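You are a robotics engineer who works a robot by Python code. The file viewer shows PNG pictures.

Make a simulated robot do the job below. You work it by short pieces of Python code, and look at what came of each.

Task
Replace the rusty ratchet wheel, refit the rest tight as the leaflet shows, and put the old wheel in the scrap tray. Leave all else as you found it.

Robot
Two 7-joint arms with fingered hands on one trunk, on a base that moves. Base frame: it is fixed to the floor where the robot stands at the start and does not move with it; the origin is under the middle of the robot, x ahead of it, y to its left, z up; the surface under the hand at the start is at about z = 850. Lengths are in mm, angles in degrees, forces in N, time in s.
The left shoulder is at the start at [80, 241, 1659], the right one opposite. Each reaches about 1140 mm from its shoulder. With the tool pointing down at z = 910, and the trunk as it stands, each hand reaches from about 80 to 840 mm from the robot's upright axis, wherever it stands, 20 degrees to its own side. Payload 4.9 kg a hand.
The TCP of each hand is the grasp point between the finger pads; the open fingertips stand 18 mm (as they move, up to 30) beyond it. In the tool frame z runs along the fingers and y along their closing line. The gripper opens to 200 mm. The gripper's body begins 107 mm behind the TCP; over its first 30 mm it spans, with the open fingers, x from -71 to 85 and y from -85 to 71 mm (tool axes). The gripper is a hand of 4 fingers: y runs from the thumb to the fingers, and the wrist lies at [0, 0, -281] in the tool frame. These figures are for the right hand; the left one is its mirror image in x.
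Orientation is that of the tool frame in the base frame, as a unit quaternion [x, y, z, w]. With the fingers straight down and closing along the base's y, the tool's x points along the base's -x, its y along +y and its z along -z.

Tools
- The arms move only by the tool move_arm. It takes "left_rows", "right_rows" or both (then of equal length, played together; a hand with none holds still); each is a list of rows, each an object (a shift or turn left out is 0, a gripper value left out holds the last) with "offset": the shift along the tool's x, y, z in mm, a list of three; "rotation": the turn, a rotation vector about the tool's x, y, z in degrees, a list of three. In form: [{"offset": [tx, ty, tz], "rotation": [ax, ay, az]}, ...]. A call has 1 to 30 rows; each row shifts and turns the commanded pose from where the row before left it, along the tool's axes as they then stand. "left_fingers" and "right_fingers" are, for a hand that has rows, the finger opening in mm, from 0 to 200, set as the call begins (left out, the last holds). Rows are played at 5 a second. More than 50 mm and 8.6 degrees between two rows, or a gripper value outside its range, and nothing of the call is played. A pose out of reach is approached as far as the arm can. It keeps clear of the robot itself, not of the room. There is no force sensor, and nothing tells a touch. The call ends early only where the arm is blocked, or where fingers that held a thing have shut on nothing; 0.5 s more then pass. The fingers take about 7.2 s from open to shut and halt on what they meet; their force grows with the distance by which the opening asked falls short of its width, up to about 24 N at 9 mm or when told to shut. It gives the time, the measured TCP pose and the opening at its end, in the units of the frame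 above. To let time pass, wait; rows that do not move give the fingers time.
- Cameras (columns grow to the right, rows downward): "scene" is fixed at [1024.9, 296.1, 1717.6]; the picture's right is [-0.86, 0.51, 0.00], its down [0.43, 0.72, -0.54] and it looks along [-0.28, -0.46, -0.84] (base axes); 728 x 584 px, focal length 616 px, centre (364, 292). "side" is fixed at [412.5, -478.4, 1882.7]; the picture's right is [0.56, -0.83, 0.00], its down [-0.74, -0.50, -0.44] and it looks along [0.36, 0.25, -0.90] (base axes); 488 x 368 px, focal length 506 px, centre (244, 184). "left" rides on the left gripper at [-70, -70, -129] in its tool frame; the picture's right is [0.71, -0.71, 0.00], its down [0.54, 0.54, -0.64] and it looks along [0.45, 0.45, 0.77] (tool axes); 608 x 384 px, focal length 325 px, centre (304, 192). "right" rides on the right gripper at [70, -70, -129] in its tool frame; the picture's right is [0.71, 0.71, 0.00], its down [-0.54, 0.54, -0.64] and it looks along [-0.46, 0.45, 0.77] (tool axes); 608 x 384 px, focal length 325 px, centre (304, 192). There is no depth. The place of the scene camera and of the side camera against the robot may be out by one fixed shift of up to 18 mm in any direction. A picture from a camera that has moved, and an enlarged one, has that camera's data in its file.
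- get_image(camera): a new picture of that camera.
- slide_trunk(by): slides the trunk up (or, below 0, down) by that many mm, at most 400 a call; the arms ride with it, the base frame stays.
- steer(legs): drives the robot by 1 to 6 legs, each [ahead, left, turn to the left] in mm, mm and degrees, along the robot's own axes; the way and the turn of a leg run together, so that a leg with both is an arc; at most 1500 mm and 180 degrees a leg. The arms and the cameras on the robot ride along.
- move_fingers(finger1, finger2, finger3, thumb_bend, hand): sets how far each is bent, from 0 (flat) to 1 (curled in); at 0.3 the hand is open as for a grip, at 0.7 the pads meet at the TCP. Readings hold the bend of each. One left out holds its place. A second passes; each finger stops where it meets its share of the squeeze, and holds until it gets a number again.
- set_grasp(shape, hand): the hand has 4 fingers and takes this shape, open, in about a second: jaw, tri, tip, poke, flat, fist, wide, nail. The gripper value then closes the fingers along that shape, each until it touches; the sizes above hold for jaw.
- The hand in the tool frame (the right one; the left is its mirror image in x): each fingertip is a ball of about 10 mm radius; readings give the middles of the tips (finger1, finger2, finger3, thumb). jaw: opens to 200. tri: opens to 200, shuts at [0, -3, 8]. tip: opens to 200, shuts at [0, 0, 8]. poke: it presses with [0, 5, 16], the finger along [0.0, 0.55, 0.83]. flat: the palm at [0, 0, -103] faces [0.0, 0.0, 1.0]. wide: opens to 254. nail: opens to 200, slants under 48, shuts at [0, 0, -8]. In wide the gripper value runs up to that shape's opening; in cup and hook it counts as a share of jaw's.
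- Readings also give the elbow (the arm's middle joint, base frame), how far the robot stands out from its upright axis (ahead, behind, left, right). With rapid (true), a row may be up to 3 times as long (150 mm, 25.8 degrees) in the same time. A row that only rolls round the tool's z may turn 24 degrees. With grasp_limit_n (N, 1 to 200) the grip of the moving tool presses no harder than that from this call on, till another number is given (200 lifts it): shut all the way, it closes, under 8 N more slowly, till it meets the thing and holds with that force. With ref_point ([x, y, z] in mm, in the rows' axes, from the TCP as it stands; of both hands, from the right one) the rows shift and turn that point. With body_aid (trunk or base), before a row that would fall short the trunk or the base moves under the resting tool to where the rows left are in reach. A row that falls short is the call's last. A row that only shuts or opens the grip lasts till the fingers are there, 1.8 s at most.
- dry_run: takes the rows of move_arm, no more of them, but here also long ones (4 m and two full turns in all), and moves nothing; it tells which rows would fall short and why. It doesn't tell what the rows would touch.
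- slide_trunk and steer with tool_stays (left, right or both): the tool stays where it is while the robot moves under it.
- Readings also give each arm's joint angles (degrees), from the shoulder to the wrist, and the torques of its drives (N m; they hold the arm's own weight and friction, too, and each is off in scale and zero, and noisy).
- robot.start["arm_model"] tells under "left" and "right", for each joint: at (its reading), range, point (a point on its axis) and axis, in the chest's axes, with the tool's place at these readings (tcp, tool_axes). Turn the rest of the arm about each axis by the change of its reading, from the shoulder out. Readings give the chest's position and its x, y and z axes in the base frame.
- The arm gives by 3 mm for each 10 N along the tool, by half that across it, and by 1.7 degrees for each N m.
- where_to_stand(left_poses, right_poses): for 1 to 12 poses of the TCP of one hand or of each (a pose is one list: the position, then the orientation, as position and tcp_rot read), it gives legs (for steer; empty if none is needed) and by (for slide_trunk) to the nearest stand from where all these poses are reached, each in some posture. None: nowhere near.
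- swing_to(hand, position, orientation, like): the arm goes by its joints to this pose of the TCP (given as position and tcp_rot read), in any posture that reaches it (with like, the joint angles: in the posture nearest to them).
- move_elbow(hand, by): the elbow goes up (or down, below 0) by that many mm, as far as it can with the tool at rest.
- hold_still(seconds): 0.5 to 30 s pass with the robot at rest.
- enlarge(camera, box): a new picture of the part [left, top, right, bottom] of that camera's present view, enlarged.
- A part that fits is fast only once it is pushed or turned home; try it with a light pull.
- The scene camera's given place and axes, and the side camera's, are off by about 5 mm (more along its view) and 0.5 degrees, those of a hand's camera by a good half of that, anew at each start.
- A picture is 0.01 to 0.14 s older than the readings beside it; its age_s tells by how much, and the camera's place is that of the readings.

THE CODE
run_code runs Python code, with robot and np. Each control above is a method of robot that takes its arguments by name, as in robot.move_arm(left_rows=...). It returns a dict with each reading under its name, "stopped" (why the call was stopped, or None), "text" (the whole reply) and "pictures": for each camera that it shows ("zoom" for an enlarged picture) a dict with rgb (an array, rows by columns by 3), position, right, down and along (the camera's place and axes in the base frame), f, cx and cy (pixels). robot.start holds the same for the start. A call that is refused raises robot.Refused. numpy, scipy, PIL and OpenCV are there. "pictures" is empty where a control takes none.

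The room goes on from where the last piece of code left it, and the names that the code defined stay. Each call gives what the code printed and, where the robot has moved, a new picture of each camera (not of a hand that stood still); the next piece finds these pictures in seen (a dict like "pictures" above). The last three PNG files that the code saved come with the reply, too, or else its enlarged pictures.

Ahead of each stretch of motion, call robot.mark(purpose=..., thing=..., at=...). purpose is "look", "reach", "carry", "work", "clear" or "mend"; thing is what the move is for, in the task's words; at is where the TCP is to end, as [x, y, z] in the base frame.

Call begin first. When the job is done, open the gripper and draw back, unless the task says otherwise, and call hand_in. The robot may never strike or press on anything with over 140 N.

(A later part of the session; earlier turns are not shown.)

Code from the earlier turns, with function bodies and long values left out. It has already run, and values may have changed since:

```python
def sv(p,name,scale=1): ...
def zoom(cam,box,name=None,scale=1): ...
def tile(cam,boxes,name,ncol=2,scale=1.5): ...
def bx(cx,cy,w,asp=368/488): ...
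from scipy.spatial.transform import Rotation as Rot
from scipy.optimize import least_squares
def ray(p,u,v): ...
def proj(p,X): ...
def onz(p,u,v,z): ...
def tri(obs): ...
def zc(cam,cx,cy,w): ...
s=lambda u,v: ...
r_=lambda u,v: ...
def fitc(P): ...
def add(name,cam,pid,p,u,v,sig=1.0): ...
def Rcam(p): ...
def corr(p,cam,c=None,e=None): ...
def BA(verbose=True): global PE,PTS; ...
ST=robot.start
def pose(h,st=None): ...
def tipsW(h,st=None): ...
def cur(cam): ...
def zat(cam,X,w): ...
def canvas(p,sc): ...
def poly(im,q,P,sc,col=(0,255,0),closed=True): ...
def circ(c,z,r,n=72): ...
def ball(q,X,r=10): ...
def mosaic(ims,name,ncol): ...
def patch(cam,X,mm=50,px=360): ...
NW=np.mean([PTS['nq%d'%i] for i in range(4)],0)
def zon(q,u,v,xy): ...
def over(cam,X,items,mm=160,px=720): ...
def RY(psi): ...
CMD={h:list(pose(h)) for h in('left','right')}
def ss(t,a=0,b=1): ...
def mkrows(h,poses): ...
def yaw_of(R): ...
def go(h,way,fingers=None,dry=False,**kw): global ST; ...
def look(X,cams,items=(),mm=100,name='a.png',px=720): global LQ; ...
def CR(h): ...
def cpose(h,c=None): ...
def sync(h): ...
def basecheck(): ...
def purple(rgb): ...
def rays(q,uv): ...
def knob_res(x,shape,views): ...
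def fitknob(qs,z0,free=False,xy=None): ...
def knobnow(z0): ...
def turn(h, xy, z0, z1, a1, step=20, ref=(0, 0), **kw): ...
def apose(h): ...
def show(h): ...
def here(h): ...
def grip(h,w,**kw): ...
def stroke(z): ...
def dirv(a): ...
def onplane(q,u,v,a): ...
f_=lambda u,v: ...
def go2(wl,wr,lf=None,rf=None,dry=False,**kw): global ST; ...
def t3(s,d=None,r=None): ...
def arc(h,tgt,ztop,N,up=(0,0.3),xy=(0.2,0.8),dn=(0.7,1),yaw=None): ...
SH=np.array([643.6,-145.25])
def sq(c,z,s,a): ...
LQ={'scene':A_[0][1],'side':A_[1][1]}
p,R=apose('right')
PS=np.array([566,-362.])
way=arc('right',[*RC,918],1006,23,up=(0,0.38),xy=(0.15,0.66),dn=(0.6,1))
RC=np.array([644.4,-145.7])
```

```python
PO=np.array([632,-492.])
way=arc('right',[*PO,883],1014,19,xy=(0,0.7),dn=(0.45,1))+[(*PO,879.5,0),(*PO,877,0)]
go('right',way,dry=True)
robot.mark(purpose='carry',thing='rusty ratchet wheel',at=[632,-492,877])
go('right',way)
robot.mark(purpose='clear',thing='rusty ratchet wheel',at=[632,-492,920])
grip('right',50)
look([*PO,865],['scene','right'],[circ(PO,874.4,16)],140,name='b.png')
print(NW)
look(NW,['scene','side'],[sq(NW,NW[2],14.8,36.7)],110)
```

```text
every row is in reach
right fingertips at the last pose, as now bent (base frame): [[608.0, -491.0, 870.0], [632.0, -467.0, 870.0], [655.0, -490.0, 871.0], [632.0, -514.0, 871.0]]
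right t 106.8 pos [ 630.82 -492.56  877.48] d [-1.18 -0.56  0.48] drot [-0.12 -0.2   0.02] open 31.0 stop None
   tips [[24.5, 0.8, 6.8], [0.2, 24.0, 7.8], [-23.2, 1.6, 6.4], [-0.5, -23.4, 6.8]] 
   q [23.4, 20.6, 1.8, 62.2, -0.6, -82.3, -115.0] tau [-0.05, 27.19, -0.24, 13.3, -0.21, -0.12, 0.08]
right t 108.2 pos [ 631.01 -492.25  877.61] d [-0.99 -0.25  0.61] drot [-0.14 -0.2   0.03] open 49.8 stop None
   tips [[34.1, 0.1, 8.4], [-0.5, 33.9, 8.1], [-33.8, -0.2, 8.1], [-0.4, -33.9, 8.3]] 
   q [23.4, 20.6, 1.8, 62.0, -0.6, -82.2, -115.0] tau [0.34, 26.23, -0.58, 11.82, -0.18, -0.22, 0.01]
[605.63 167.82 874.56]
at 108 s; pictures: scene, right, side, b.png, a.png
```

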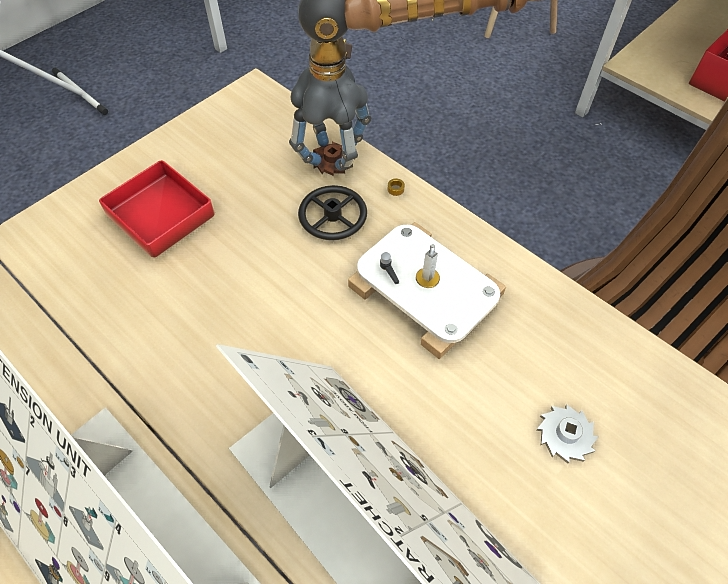

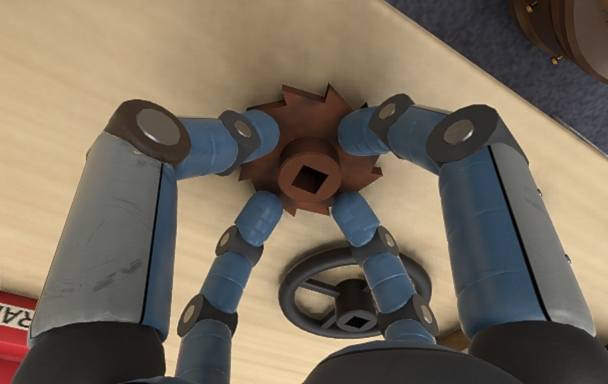

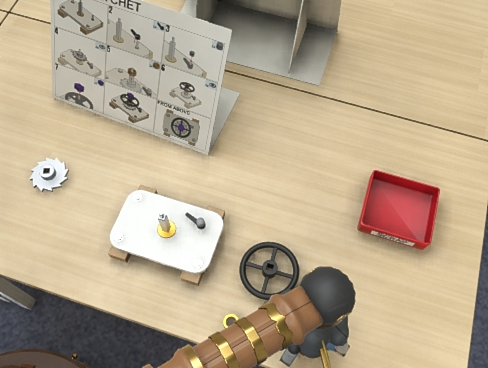

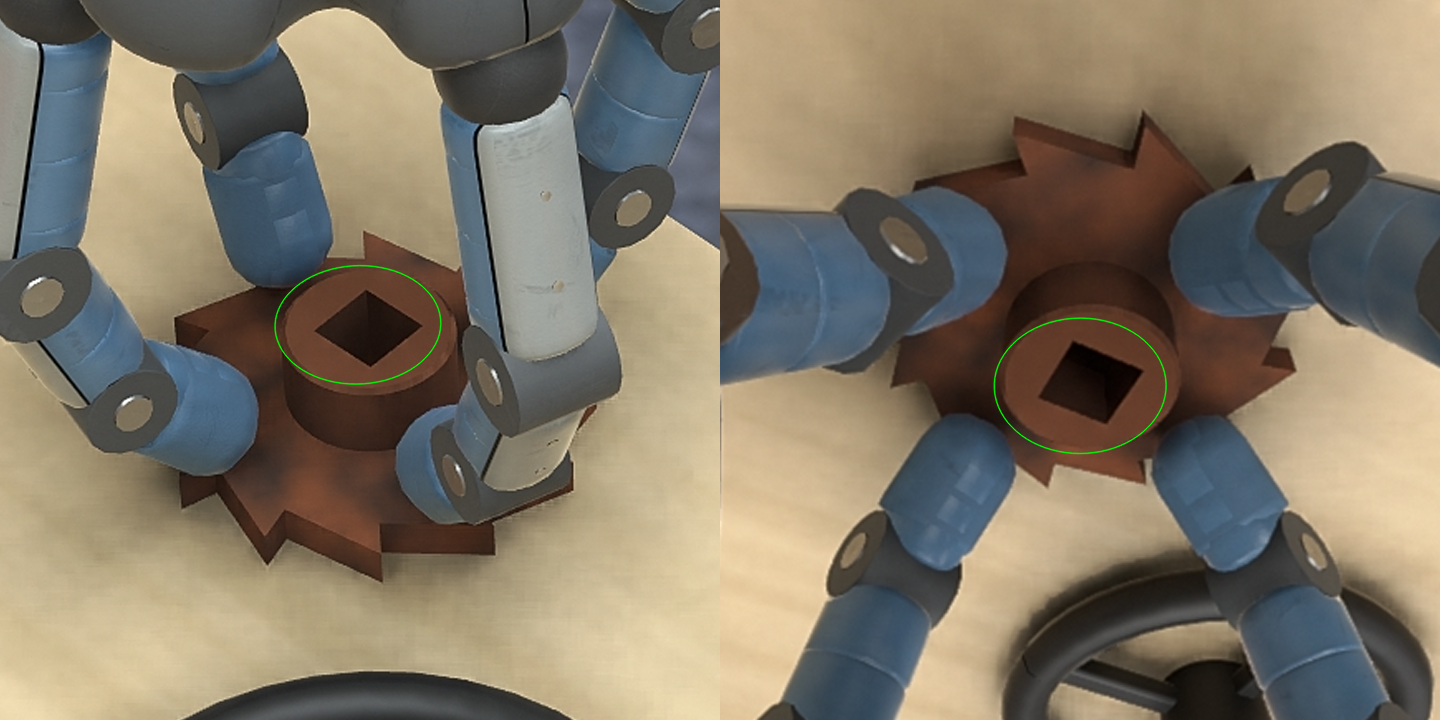

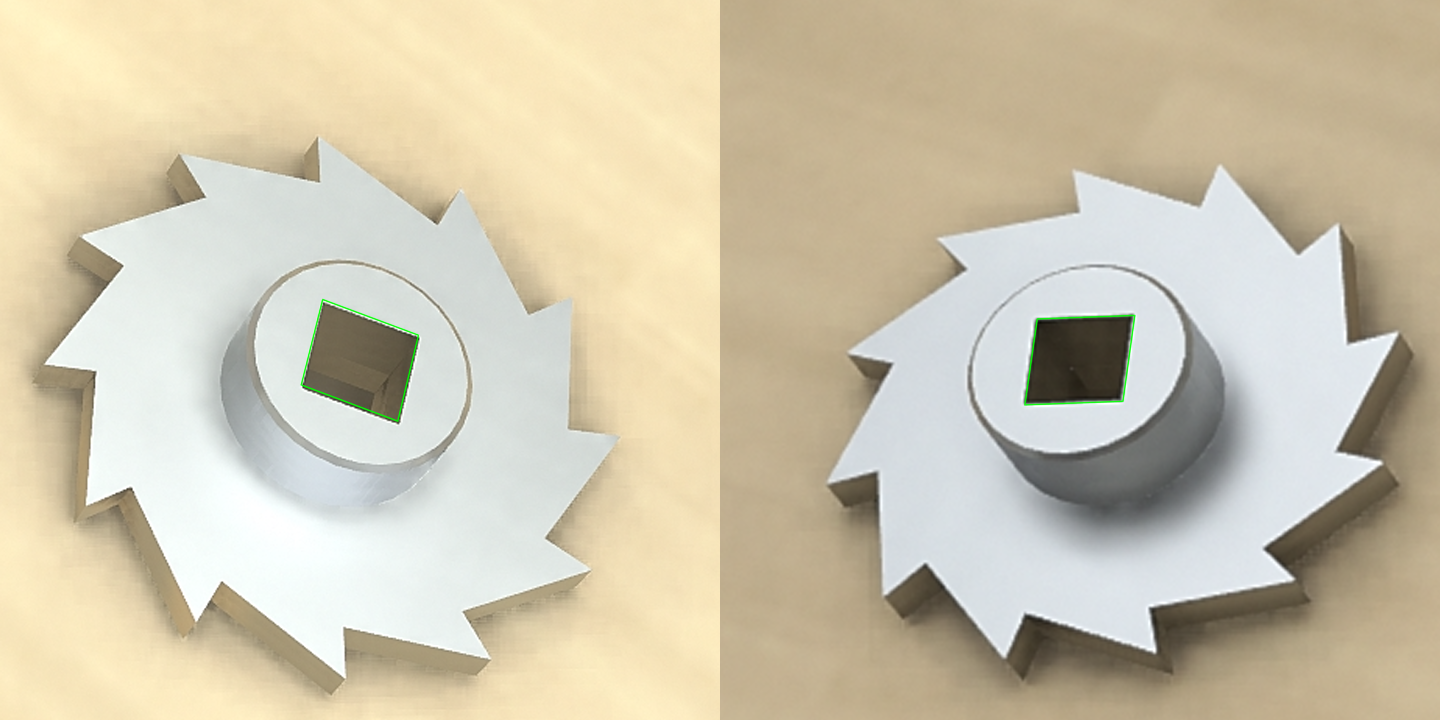

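```python
P=np.array([PTS['nt%d'%i] for i in range(12)]);c=P.mean(0);ang=np.degrees(np.arctan2(P[:,1]-c[1],P[:,0]-c[0]))%30;print(c,ang.mean())
e=PTS['boltNL']-PTS['boltNR'];print(np.degrees(np.arctan2(e[1],e[0]))-90)
PSI=ang.mean()+15-15.9;print(PSI)
NC=c[:2]+[0.8,-0.5]
way=arc('right',[*NC,878],1015,29,up=(0,0.34),xy=(0.08,0.82),dn=(0.6,1),yaw=PSI)
go('right',way,dry=True)
robot.mark(purpose='reach',thing='new ratchet wheel',at=[606,168,878])
go('right',way)
look(NW,['scene','right'],[sq(NW,NW[2],14.8,36.7)],130)
```

```text
[605.65 168.29 858.  ] 21.792841928479746
15.924908154412392
20.892841928479747
every row is in reach
right fingertips at the last pose, as now bent (base frame): [[574.0, 157.0, 869.0], [594.0, 201.0, 869.0], [638.0, 181.0, 870.0], [618.0, 137.0, 870.0]]
right t 115.2 pos [605.39 168.32 876.99] d [-1.07  0.53 -1.01] drot [-0.23  0.17 -0.2 ] open 50.3 stop None
   tips [[34.1, 0.1, 8.4], [0.1, 34.8, 7.7], [-33.8, -0.2, 8.1], [-0.2, -35.0, 7.6]] 
   q [-28.8, 33.1, -21.2, 43.7, 11.6, -75.4, -66.9] tau [0.09, 30.26, 1.86, 10.8, -0.34, -0.24, 0.05]
at 115 s; pictures: scene, right, side, a.png
```

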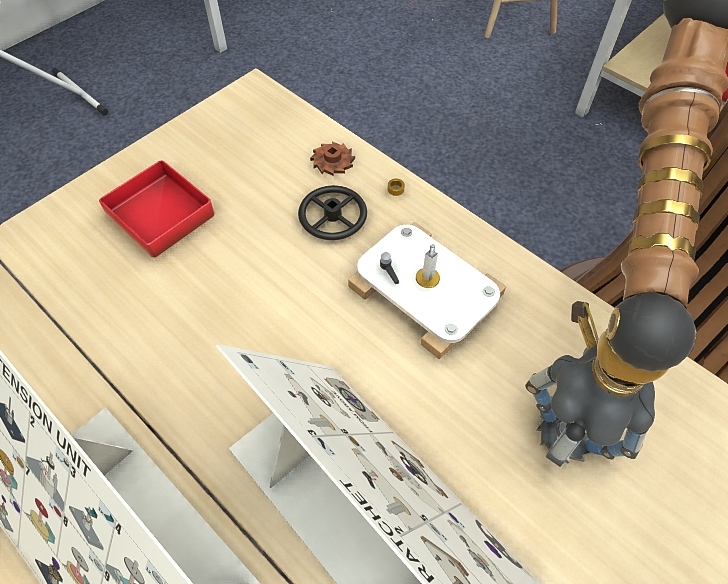

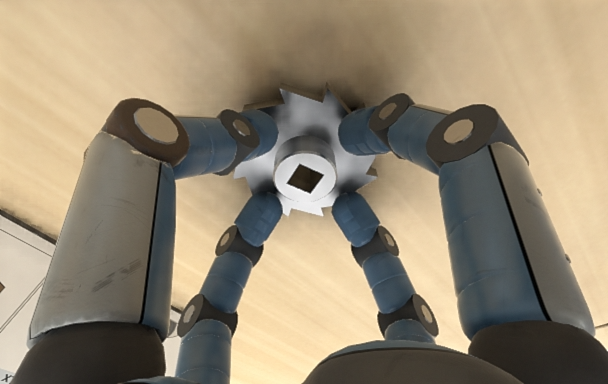

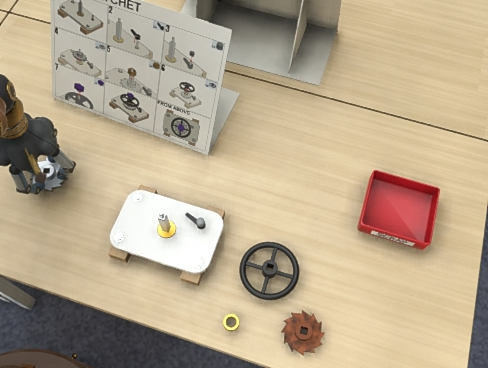

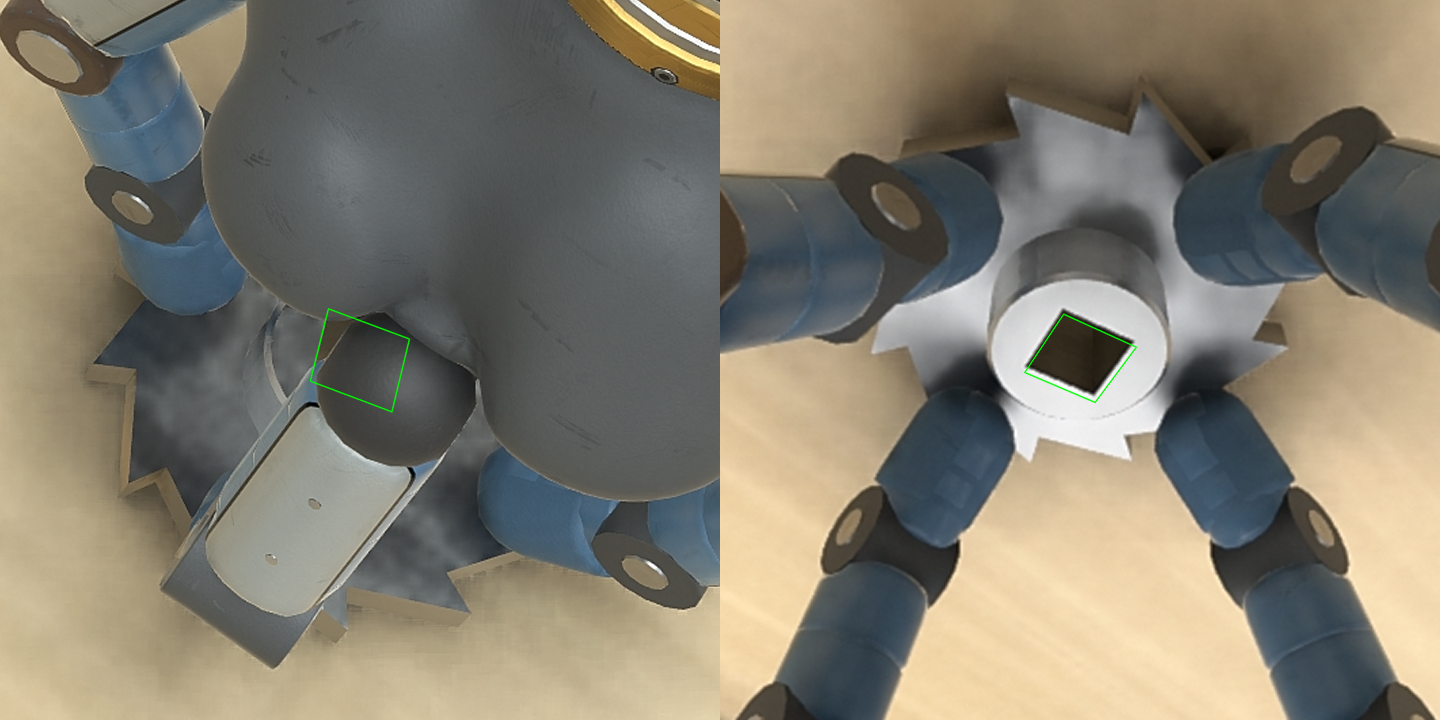

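```python
grip('right',0,grasp_limit_n=20)
robot.mark(purpose='carry',thing='new ratchet wheel',at=[643.6,-145.2,918])
RC=np.array([644.8,-146.0])
way=arc('right',[*RC,1008],1020,20,up=(0,0.5),xy=(0.15,0.9),dn=(0.8,1),yaw=0)
go('right',way)
def sqlook(z,mm=60):
    global LQ
    X=[*SH,z];out=[over(c,X,[],mm) for c in('scene','side','right')];LQ={c:o[1] for c,o in zip(('scene','side','right'),out)}
    mosaic([o[0] for o in out]+[over('scene',[*SH,z-30],[sq(SH,z,14.8,15.9)],150)[0]],'a.png',2)
sqlook(1004.5,110)
```

```text
right t 116.9 pos [605.69 168.19 876.5 ] d [-0.76  0.39 -1.5 ] drot [-0.36  0.22 -0.27] open 29.6 stop None
   tips [[23.0, 0.9, 7.6], [-1.1, 22.2, 8.0], [-24.2, 1.0, 7.8], [-0.5, -25.0, 8.2]] 
   q [-28.9, 33.3, -21.2, 43.3, 11.6, -75.2, -66.9] tau [0.92, 29.73, 1.67, 10.62, -0.61, -0.03, 0.06]
right t 121.4 pos [ 644.2  -145.33 1007.13] d [-0.6   0.67 -0.87] drot [-0.31 -0.13 -0.18] open 29.7 stop None
   tips [[22.9, -0.3, 7.6], [-1.1, 22.2, 6.7], [-24.1, 1.0, 9.0], [-0.5, -25.0, 8.2]] 
   q [0.0, 15.3, -12.4, 88.2, 3.0, -102.8, -77.3] tau [-0.16, 24.36, 0.6, 13.29, -0.3, -0.05, 0.09]
at 121 s; pictures: scene, right, side, a.png
```

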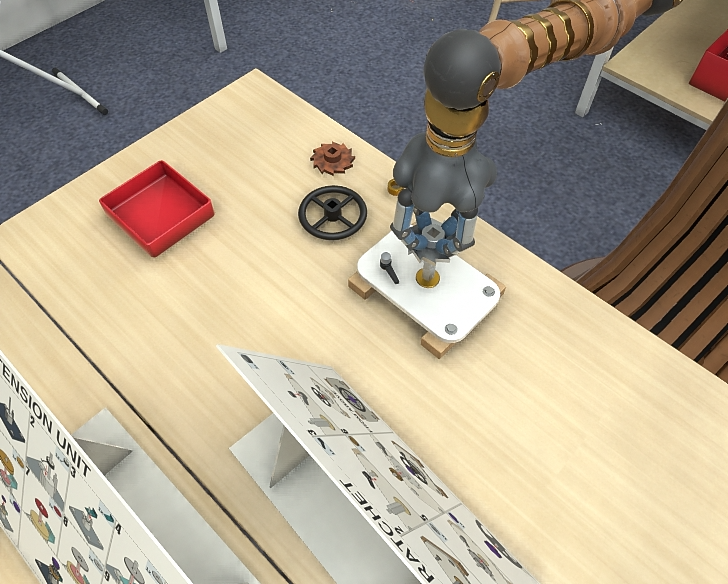

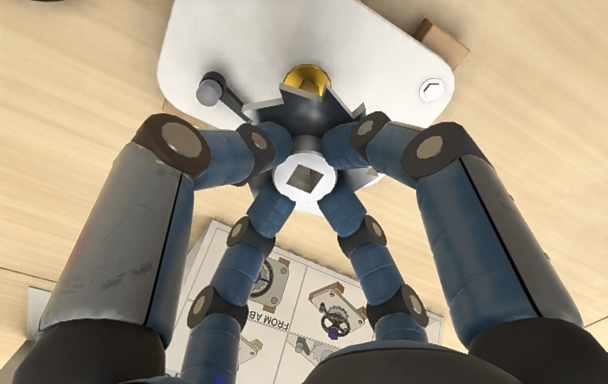

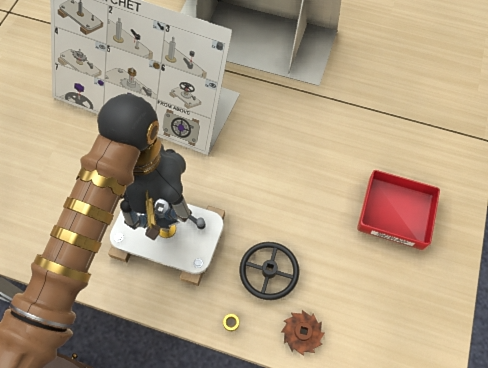

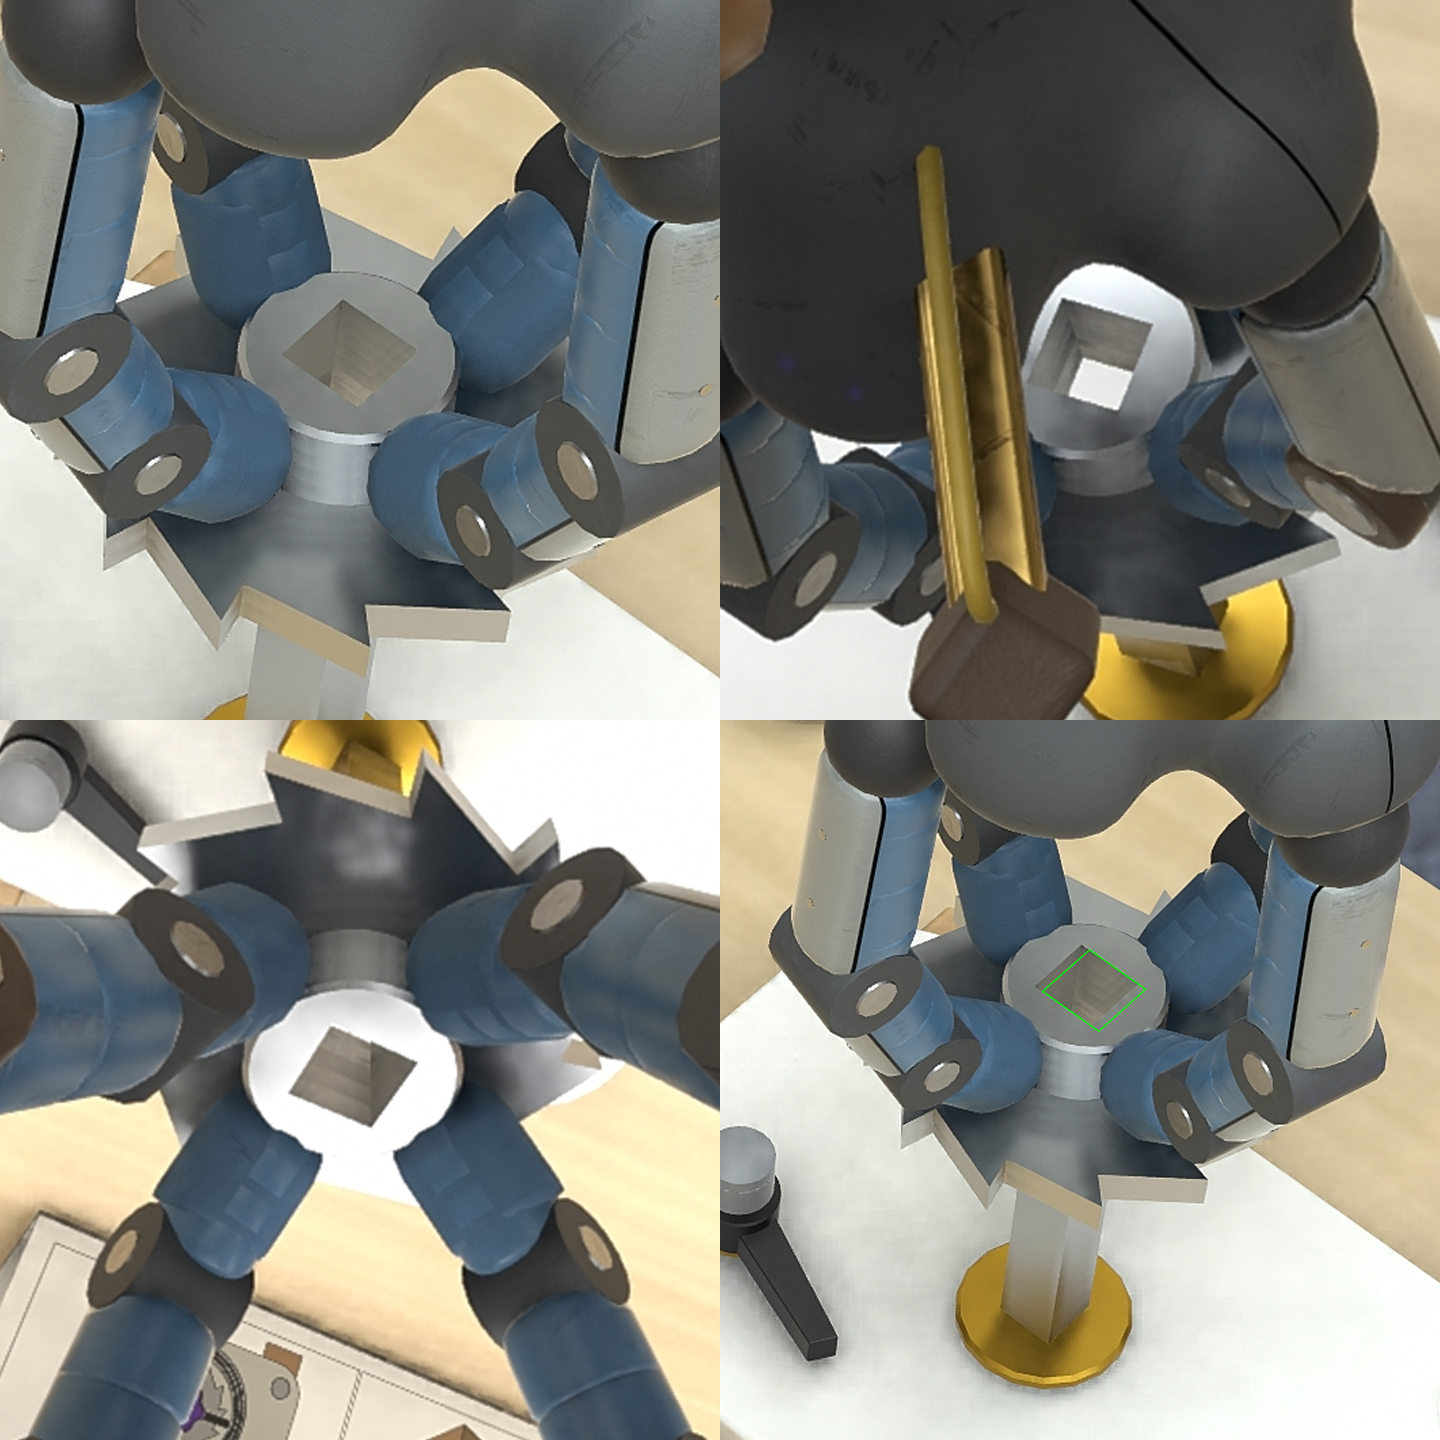

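```python
def wheel_model():
    M=[sq([0,0],0,14.8,0)]
    for z in(-16,-24): M.append(np.array([[*(44*dirv(15+30*i)),z] for i in range(12)]))
    return np.concatenate(M)
def fitpose(M,obs,x0,tilt=True):
    # obs: {cam:[(u,v),..]} in the mosaic
    sh={'scene':(0,0),'side':(720,0),'right':(0,720)};x=np.array(x0,float)
    W=lambda x:x[:3]+(Rot.from_rotvec(np.radians([x[3],x[4],0]))*Rot.from_euler('z',x[5],degrees=True)).apply(M)
    for it in range(2):
        idx={c:[int(np.argmin(np.linalg.norm(proj(LQ[c],W(x))-(np.array(uv)-sh[c]),axis=1))) for uv in o] for c,o in obs.items()}
        f=lambda x:np.concatenate([(proj(LQ[c],W(x)[idx[c]])-(np.array(o)-sh[c])).ravel() for c,o in obs.items()]+[x[3:5]*(0.01 if tilt else 100)])
        s=least_squares(f,x);x=s.x
    return x,round(float(np.sqrt(np.mean(s.fun**2))),2)
WM=wheel_model()
print(fitpose(WM,{'scene':[(343,299),(416,350),(358,407),(282,355),(369,645),(508,610),(221,618),(455,226),(365,676),(503,641),(218,650),(103,570)],'side':[(1061,300),(1153,323),(1119,411),(1027,386),(1334,537),(1220,630),(1341,554),(1226,649)]},[644.5,-147,1005,0,0,15.9]))
print(fitpose(WM,{'right':[(331,1025),(417,1064),(375,1128),(289,1092),(265,769),(424,767),(138,847),(269,750),(423,749),(552,818)]},[644.5,-147,1005,0,0,15.9]))
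```

```text
(array([ 644.82, -146.43, 1006.02,    0.93,   -0.75,   16.73]), 1.19)
(array([ 644.97, -145.58, 1003.05,    1.81,   -0.05,   17.07]), 1.36)
at 121 s; pictures: none, as the robot has not moved
```

```python
def fixpose(h,x,yaw_t=15.9,gain_t=1.0):
    # commanded xy and orientation that put the held part (pose x) upright on the shaft
    dR=Rot.from_euler('z',yaw_t-x[5],degrees=True)*Rot.from_rotvec(-gain_t*np.radians([x[3],x[4],0]))
    p,R=CMD[h];pn=np.r_[SH,x[2]]+dR.apply(p-x[:3]);return pn[:2],dR*R
xy,Q=fixpose('right',np.array([644.82,-146.4,1006,1.0,-0.6,16.8]));print(xy)
robot.mark(purpose='carry',thing='new ratchet wheel',at=[643.6,-145.2,917])
go('right',[(*xy,z,0,Q) for z in(1005,1000,993,987,984)])
sqlook(982,110)
```

```text
[ 643.61 -144.82]
right t 122.8 pos [ 643.43 -143.97  983.44] d [-0.17  0.85 -0.56] drot [-0.25 -0.15 -0.22] open 29.7 stop None
   tips [[22.9, -0.3, 7.6], [-1.1, 22.2, 6.7], [-24.1, 1.0, 9.0], [-0.5, -25.0, 8.2]] 
   q [-0.4, 15.4, -12.7, 84.8, 2.3, -100.3, -75.9] tau [0.62, 24.67, 0.65, 13.97, -0.32, -0.05, 0.04]
at 123 s; pictures: scene, right, side, a.png
```

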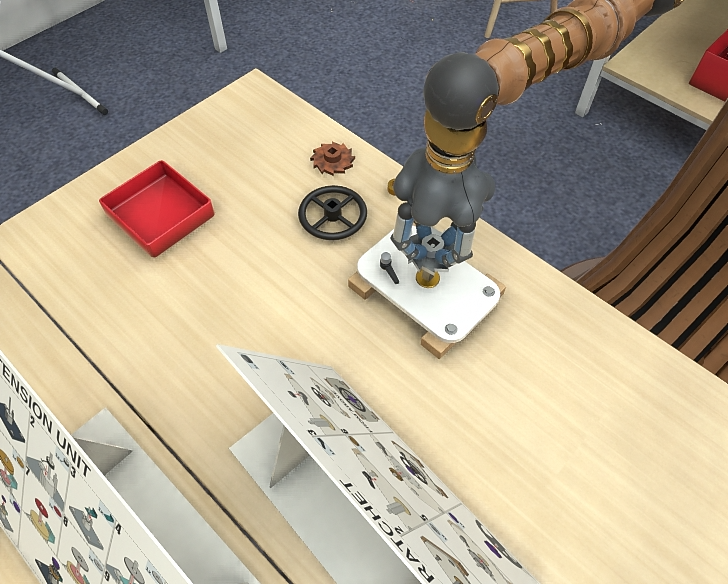

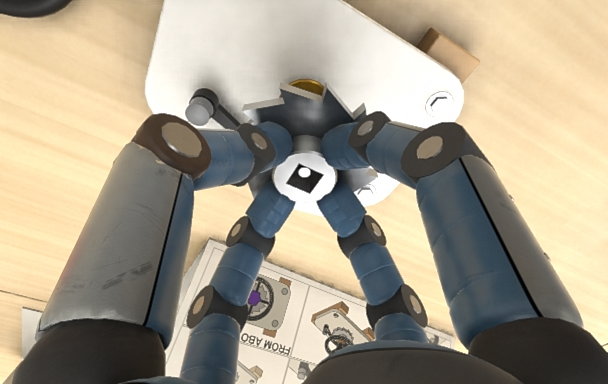

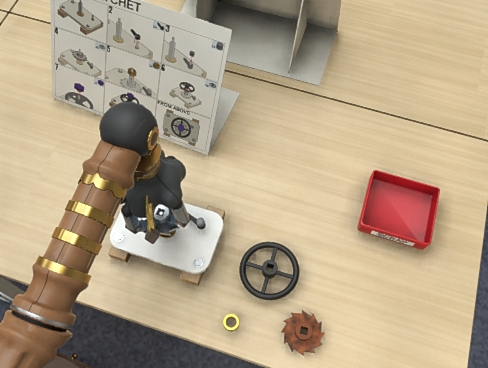

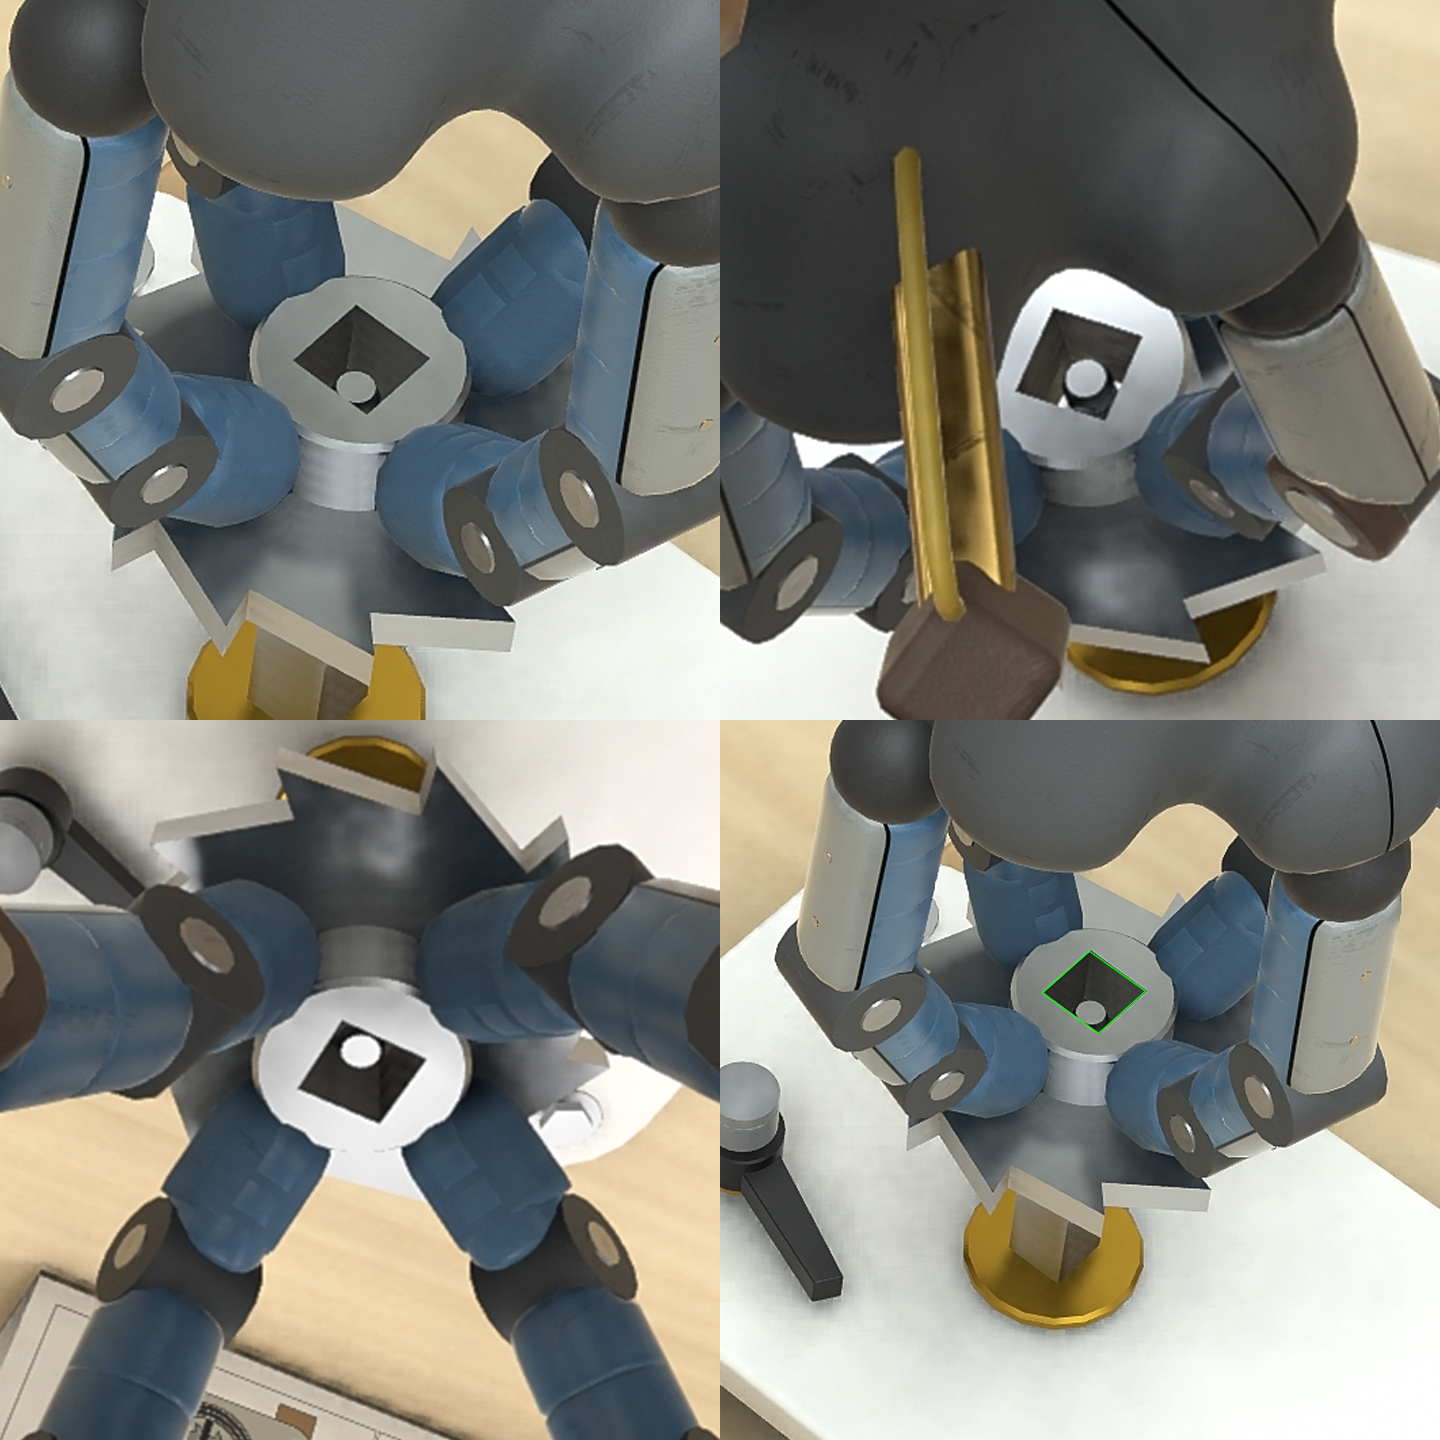

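```python
def dz(h): return apose(h)[0][2]-CMD[h][0][2]
go('right',[(*xy,z,0,Q) for z in(982,979,976,973)])
if dz('right')<2 and not ST['stopped']:
    go('right',[(*xy,z,0,Q) for z in(969,963,956,949,942,935,929,924,920,917,914.5)])
sqlook(914.5,110)
```

```text
right t 123.9 pos [ 643.26 -143.39  972.47] d [-0.35  1.43 -0.53] drot [-0.2  -0.08 -0.13] open 29.7 stop None
   tips [[22.9, -0.3, 7.6], [-1.1, 22.2, 6.7], [-24.1, 1.0, 9.0], [-0.5, -25.0, 8.2]] 
   q [-0.4, 15.3, -12.7, 83.4, 2.3, -98.8, -76.0] tau [0.78, 23.69, 0.74, 13.39, -0.3, -0.44, 0.04]
right t 126.4 pos [ 643.58 -144.3   917.1 ] d [-0.02  0.51  2.6 ] drot [-0.14 -0.19 -0.13] open 29.7 stop None
   tips [[22.9, -0.3, 7.6], [-1.1, 22.2, 6.7], [-24.1, 1.0, 9.0], [-0.5, -25.0, 8.2]] 
   q [-0.6, 15.5, -12.8, 75.3, 2.4, -90.9, -76.0] tau [1.99, 22.96, 1.24, 11.4, -0.66, -0.31, -0.01]
at 126 s; pictures: scene, right, side, a.png
```

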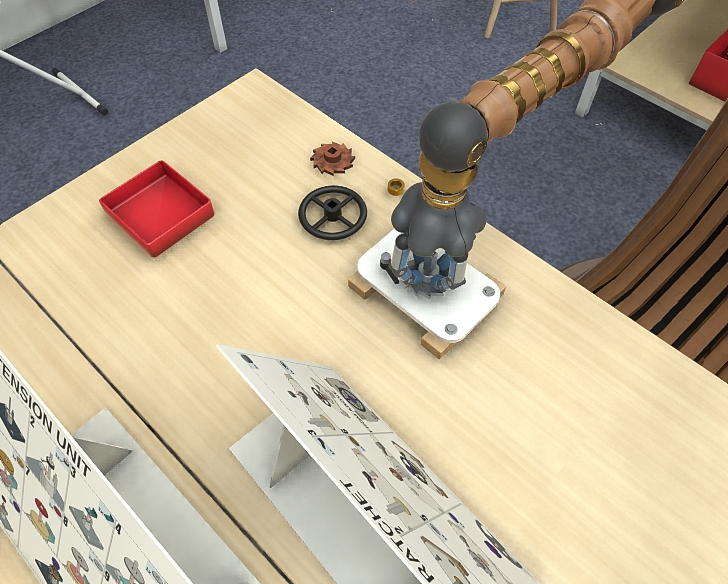

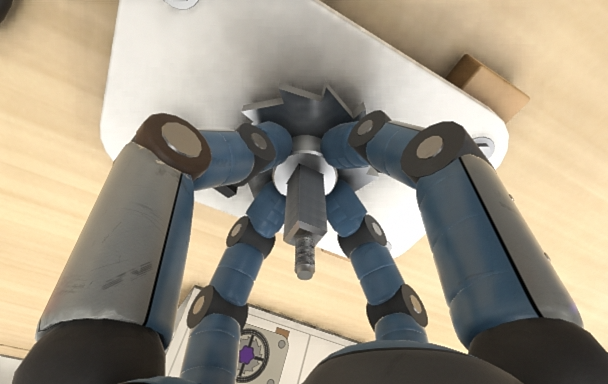

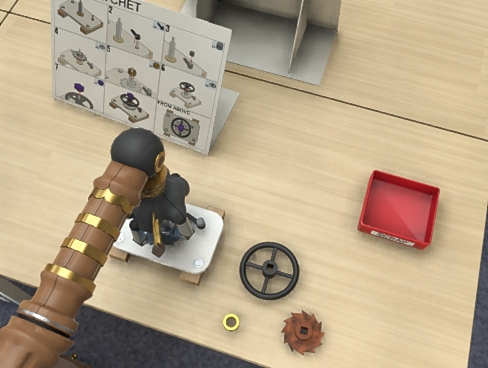

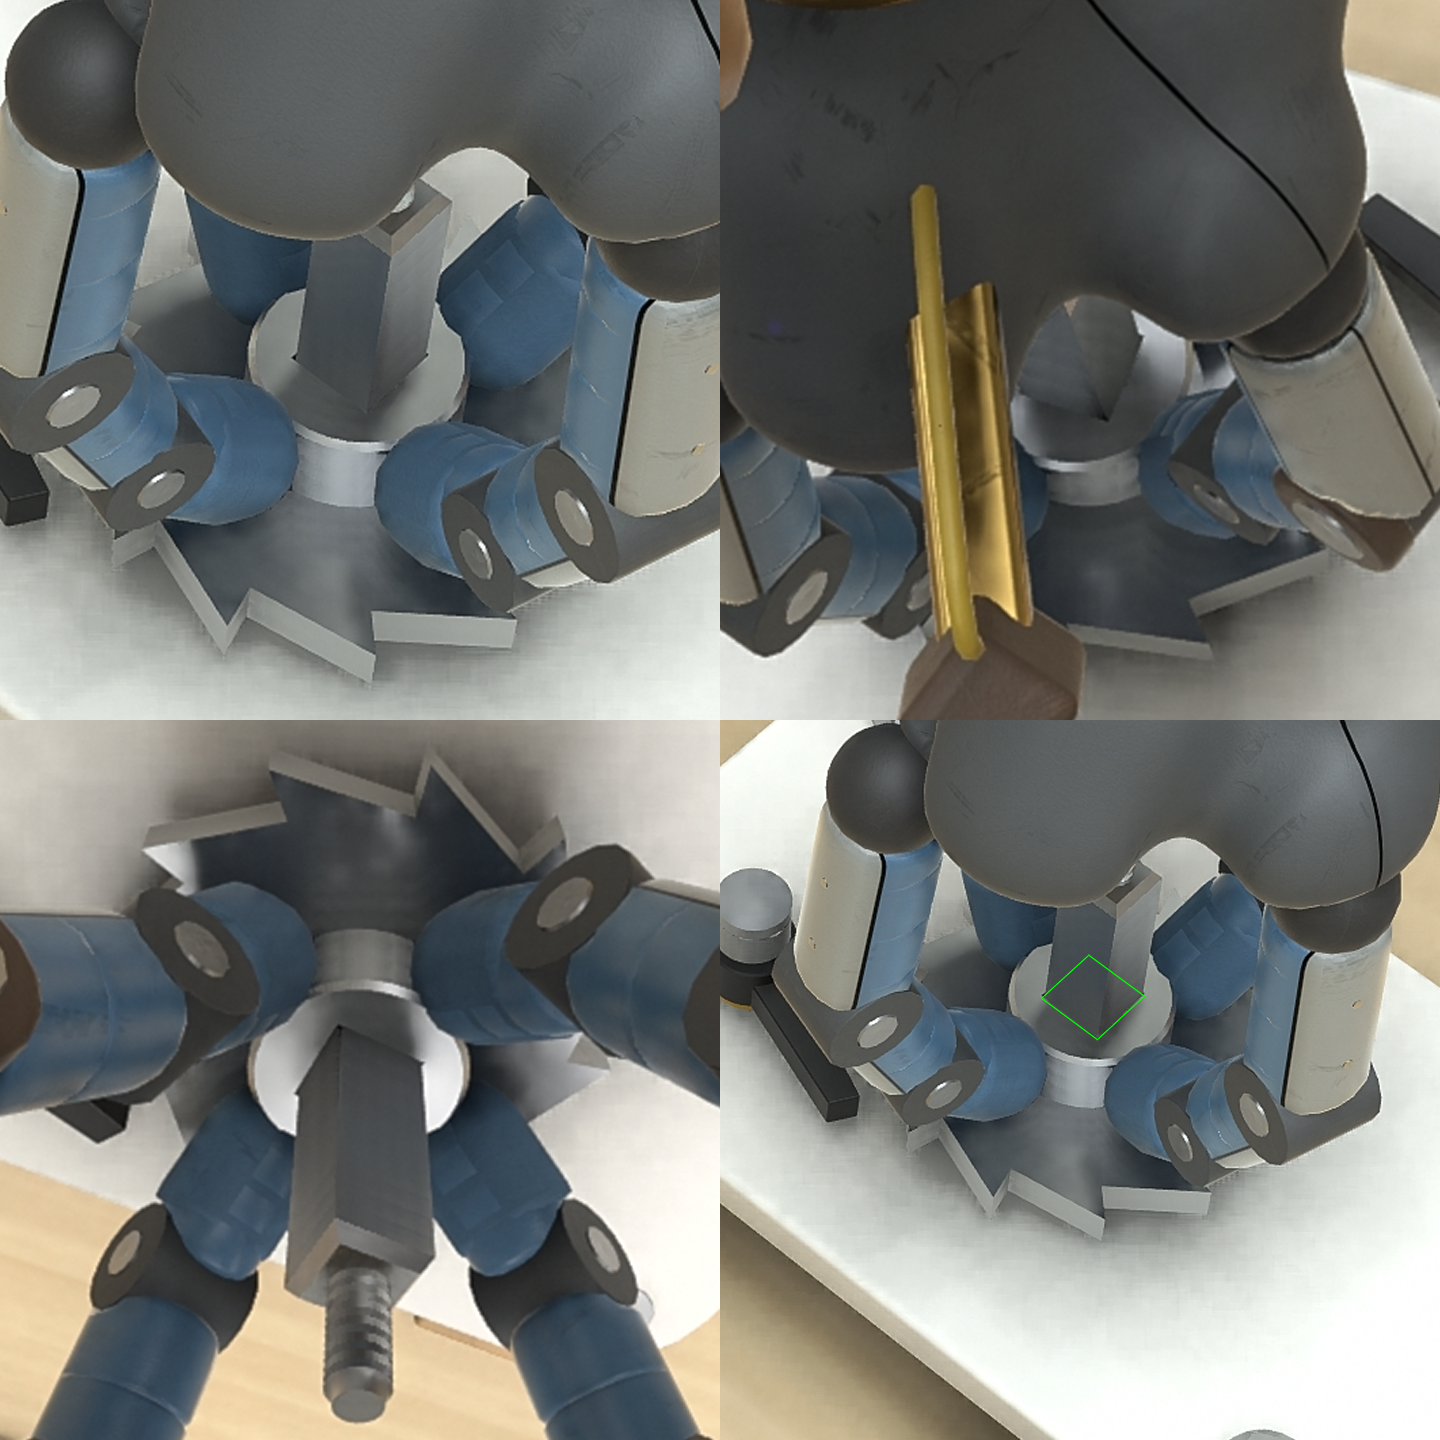

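```python
robot.mark(purpose='clear',thing='new ratchet wheel',at=[643.6,-145.2,1004])
grip('right',48)
robot.mark(purpose='reach',thing='spacer',at=[566,-362,868])
way=arc('right',[566.5,-362.4,868],1006,23,up=(0,0.36),xy=(0.3,0.78),dn=(0.52,1))
go('right',way)
look([*PS,860],['scene','right'],[circ(PS,862.4,15)],120,name='b.png')
look([*SH,915],['scene','side'],[sq(SH,914.5,14.8,15.9),circ(SH,898.5,44)],150)
```

```text
right t 127.9 pos [ 643.59 -144.77  917.27] d [-0.02  0.04  2.77] drot [-0.06 -0.28 -0.21] open 52.0 stop None
   tips [[37.3, 0.1, 8.0], [0.1, 36.0, 7.6], [-36.5, -0.2, 7.6], [0.3, -33.8, 7.2]] 
   q [-0.6, 15.5, -12.8, 75.3, 2.4, -90.8, -76.0] tau [0.32, 20.91, 0.14, 10.05, -0.08, -0.04, -0.01]
right t 133.0 pos [ 566.47 -362.93  869.36] d [-0.03 -0.53  1.36] drot [-0.22  0.01 -0.04] open 47.7 stop None
   tips [[34.9, -0.5, 8.6], [0.2, 33.4, 7.8], [-34.5, -0.5, 7.4], [0.3, -33.8, 7.2]] 
   q [16.9, 6.1, -3.1, 80.5, 0.2, -86.4, -103.7] tau [1.3, 17.09, 0.5, 11.58, -0.26, -0.07, -0.02]
at 133 s; pictures: scene, right, side, b.png, a.png
```

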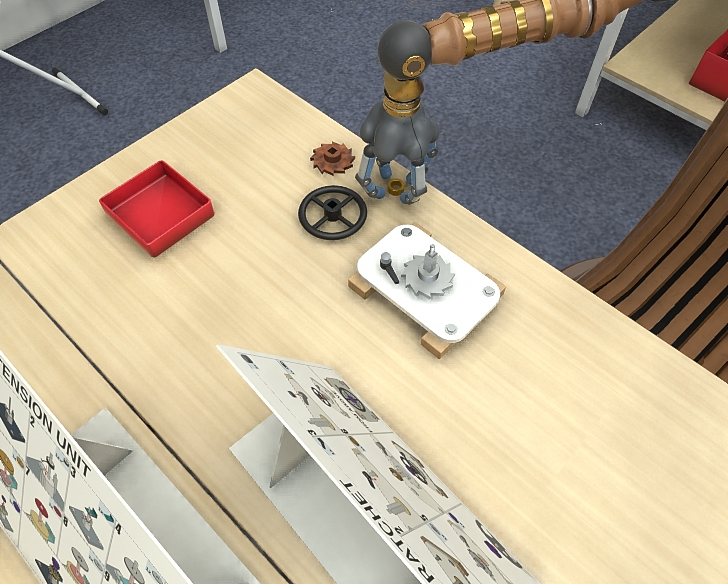

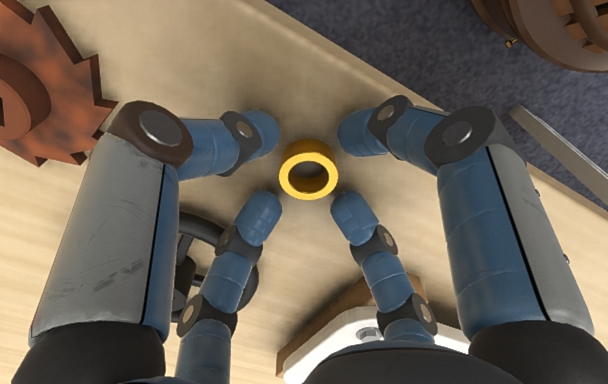

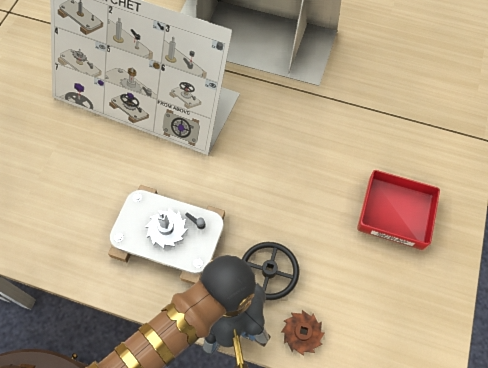

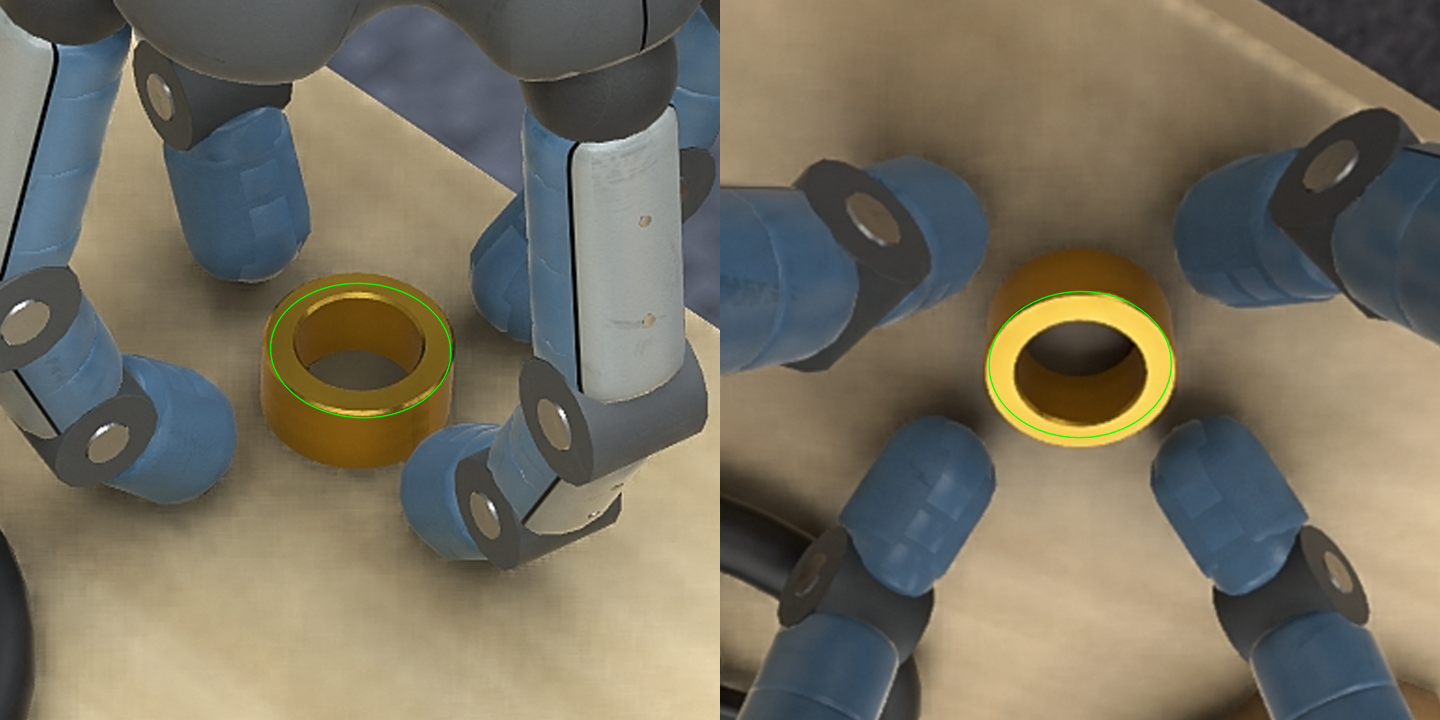

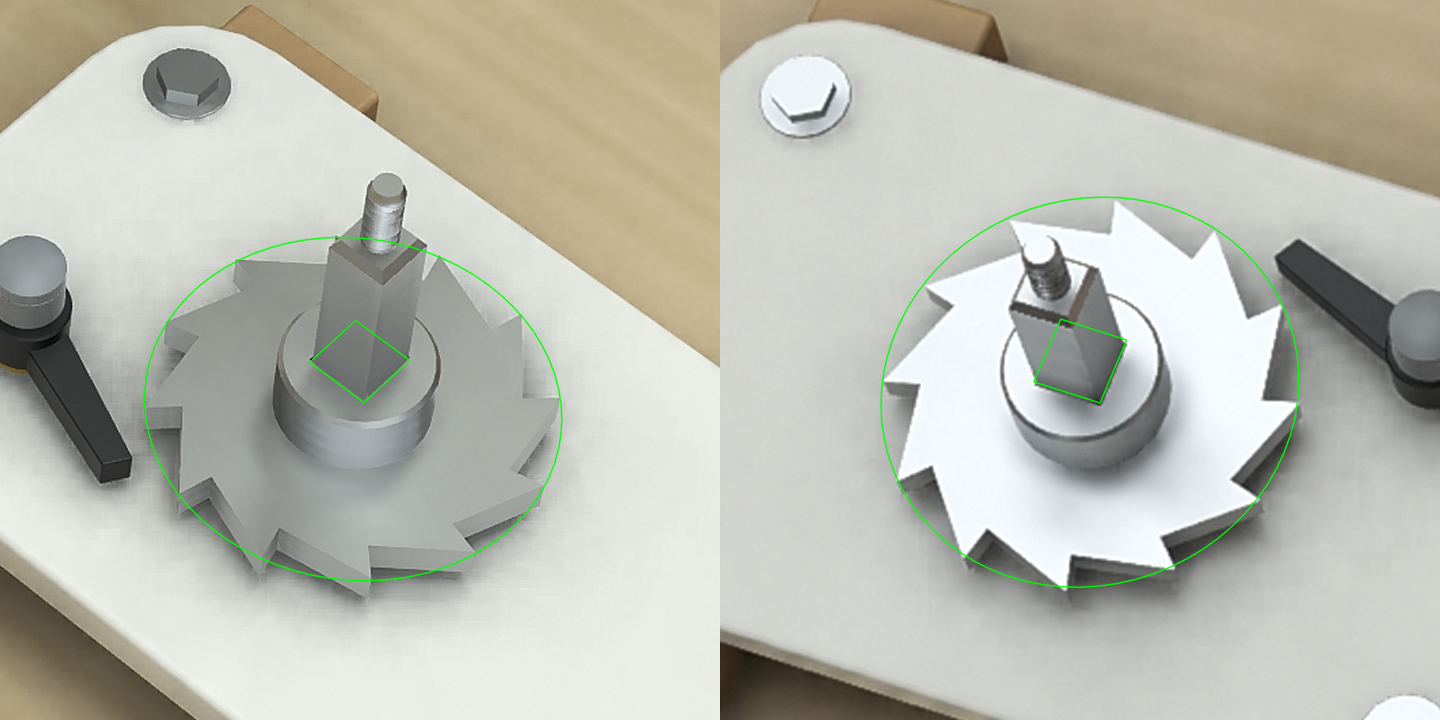

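```python
grip('right',0,grasp_limit_n=10)
robot.mark(purpose='carry',thing='spacer',at=[643.6,-145.2,932])
go('right',[(566.5,-362.4,z,0) for z in(872,880,890)])
look([*PS,882],['scene','right'],[circ(PS,884.4,15)],120,name='b.png')
```

```text
right t 134.8 pos [ 566.37 -362.63  868.96] d [-0.13 -0.23  0.96] drot [-0.29 -0.01 -0.1 ] open 27.0 stop None
   tips [[21.5, 0.2, 8.1], [0.1, 23.0, 7.9], [-23.2, -0.7, 7.0], [0.5, -22.2, 8.6]] 
   q [16.8, 6.0, -3.2, 80.5, 0.1, -86.3, -103.6] tau [-0.12, 17.19, -0.1, 12.02, -0.1, -0.16, 0.12]
right t 136.6 pos [ 566.53 -361.26  890.75] d [0.03 1.14 0.75] drot [-0.26  0.02 -0.08] open 26.5 stop None
   tips [[21.5, 0.2, 8.1], [0.1, 23.0, 7.9], [-23.2, -0.7, 7.0], [0.5, -22.2, 8.6]] 
   q [16.8, 5.6, -3.1, 84.0, 0.1, -89.3, -103.6] tau [0.19, 18.03, -0.34, 12.73, -0.21, -0.19, 0.11]
at 137 s; pictures: scene, right, side, b.png
```

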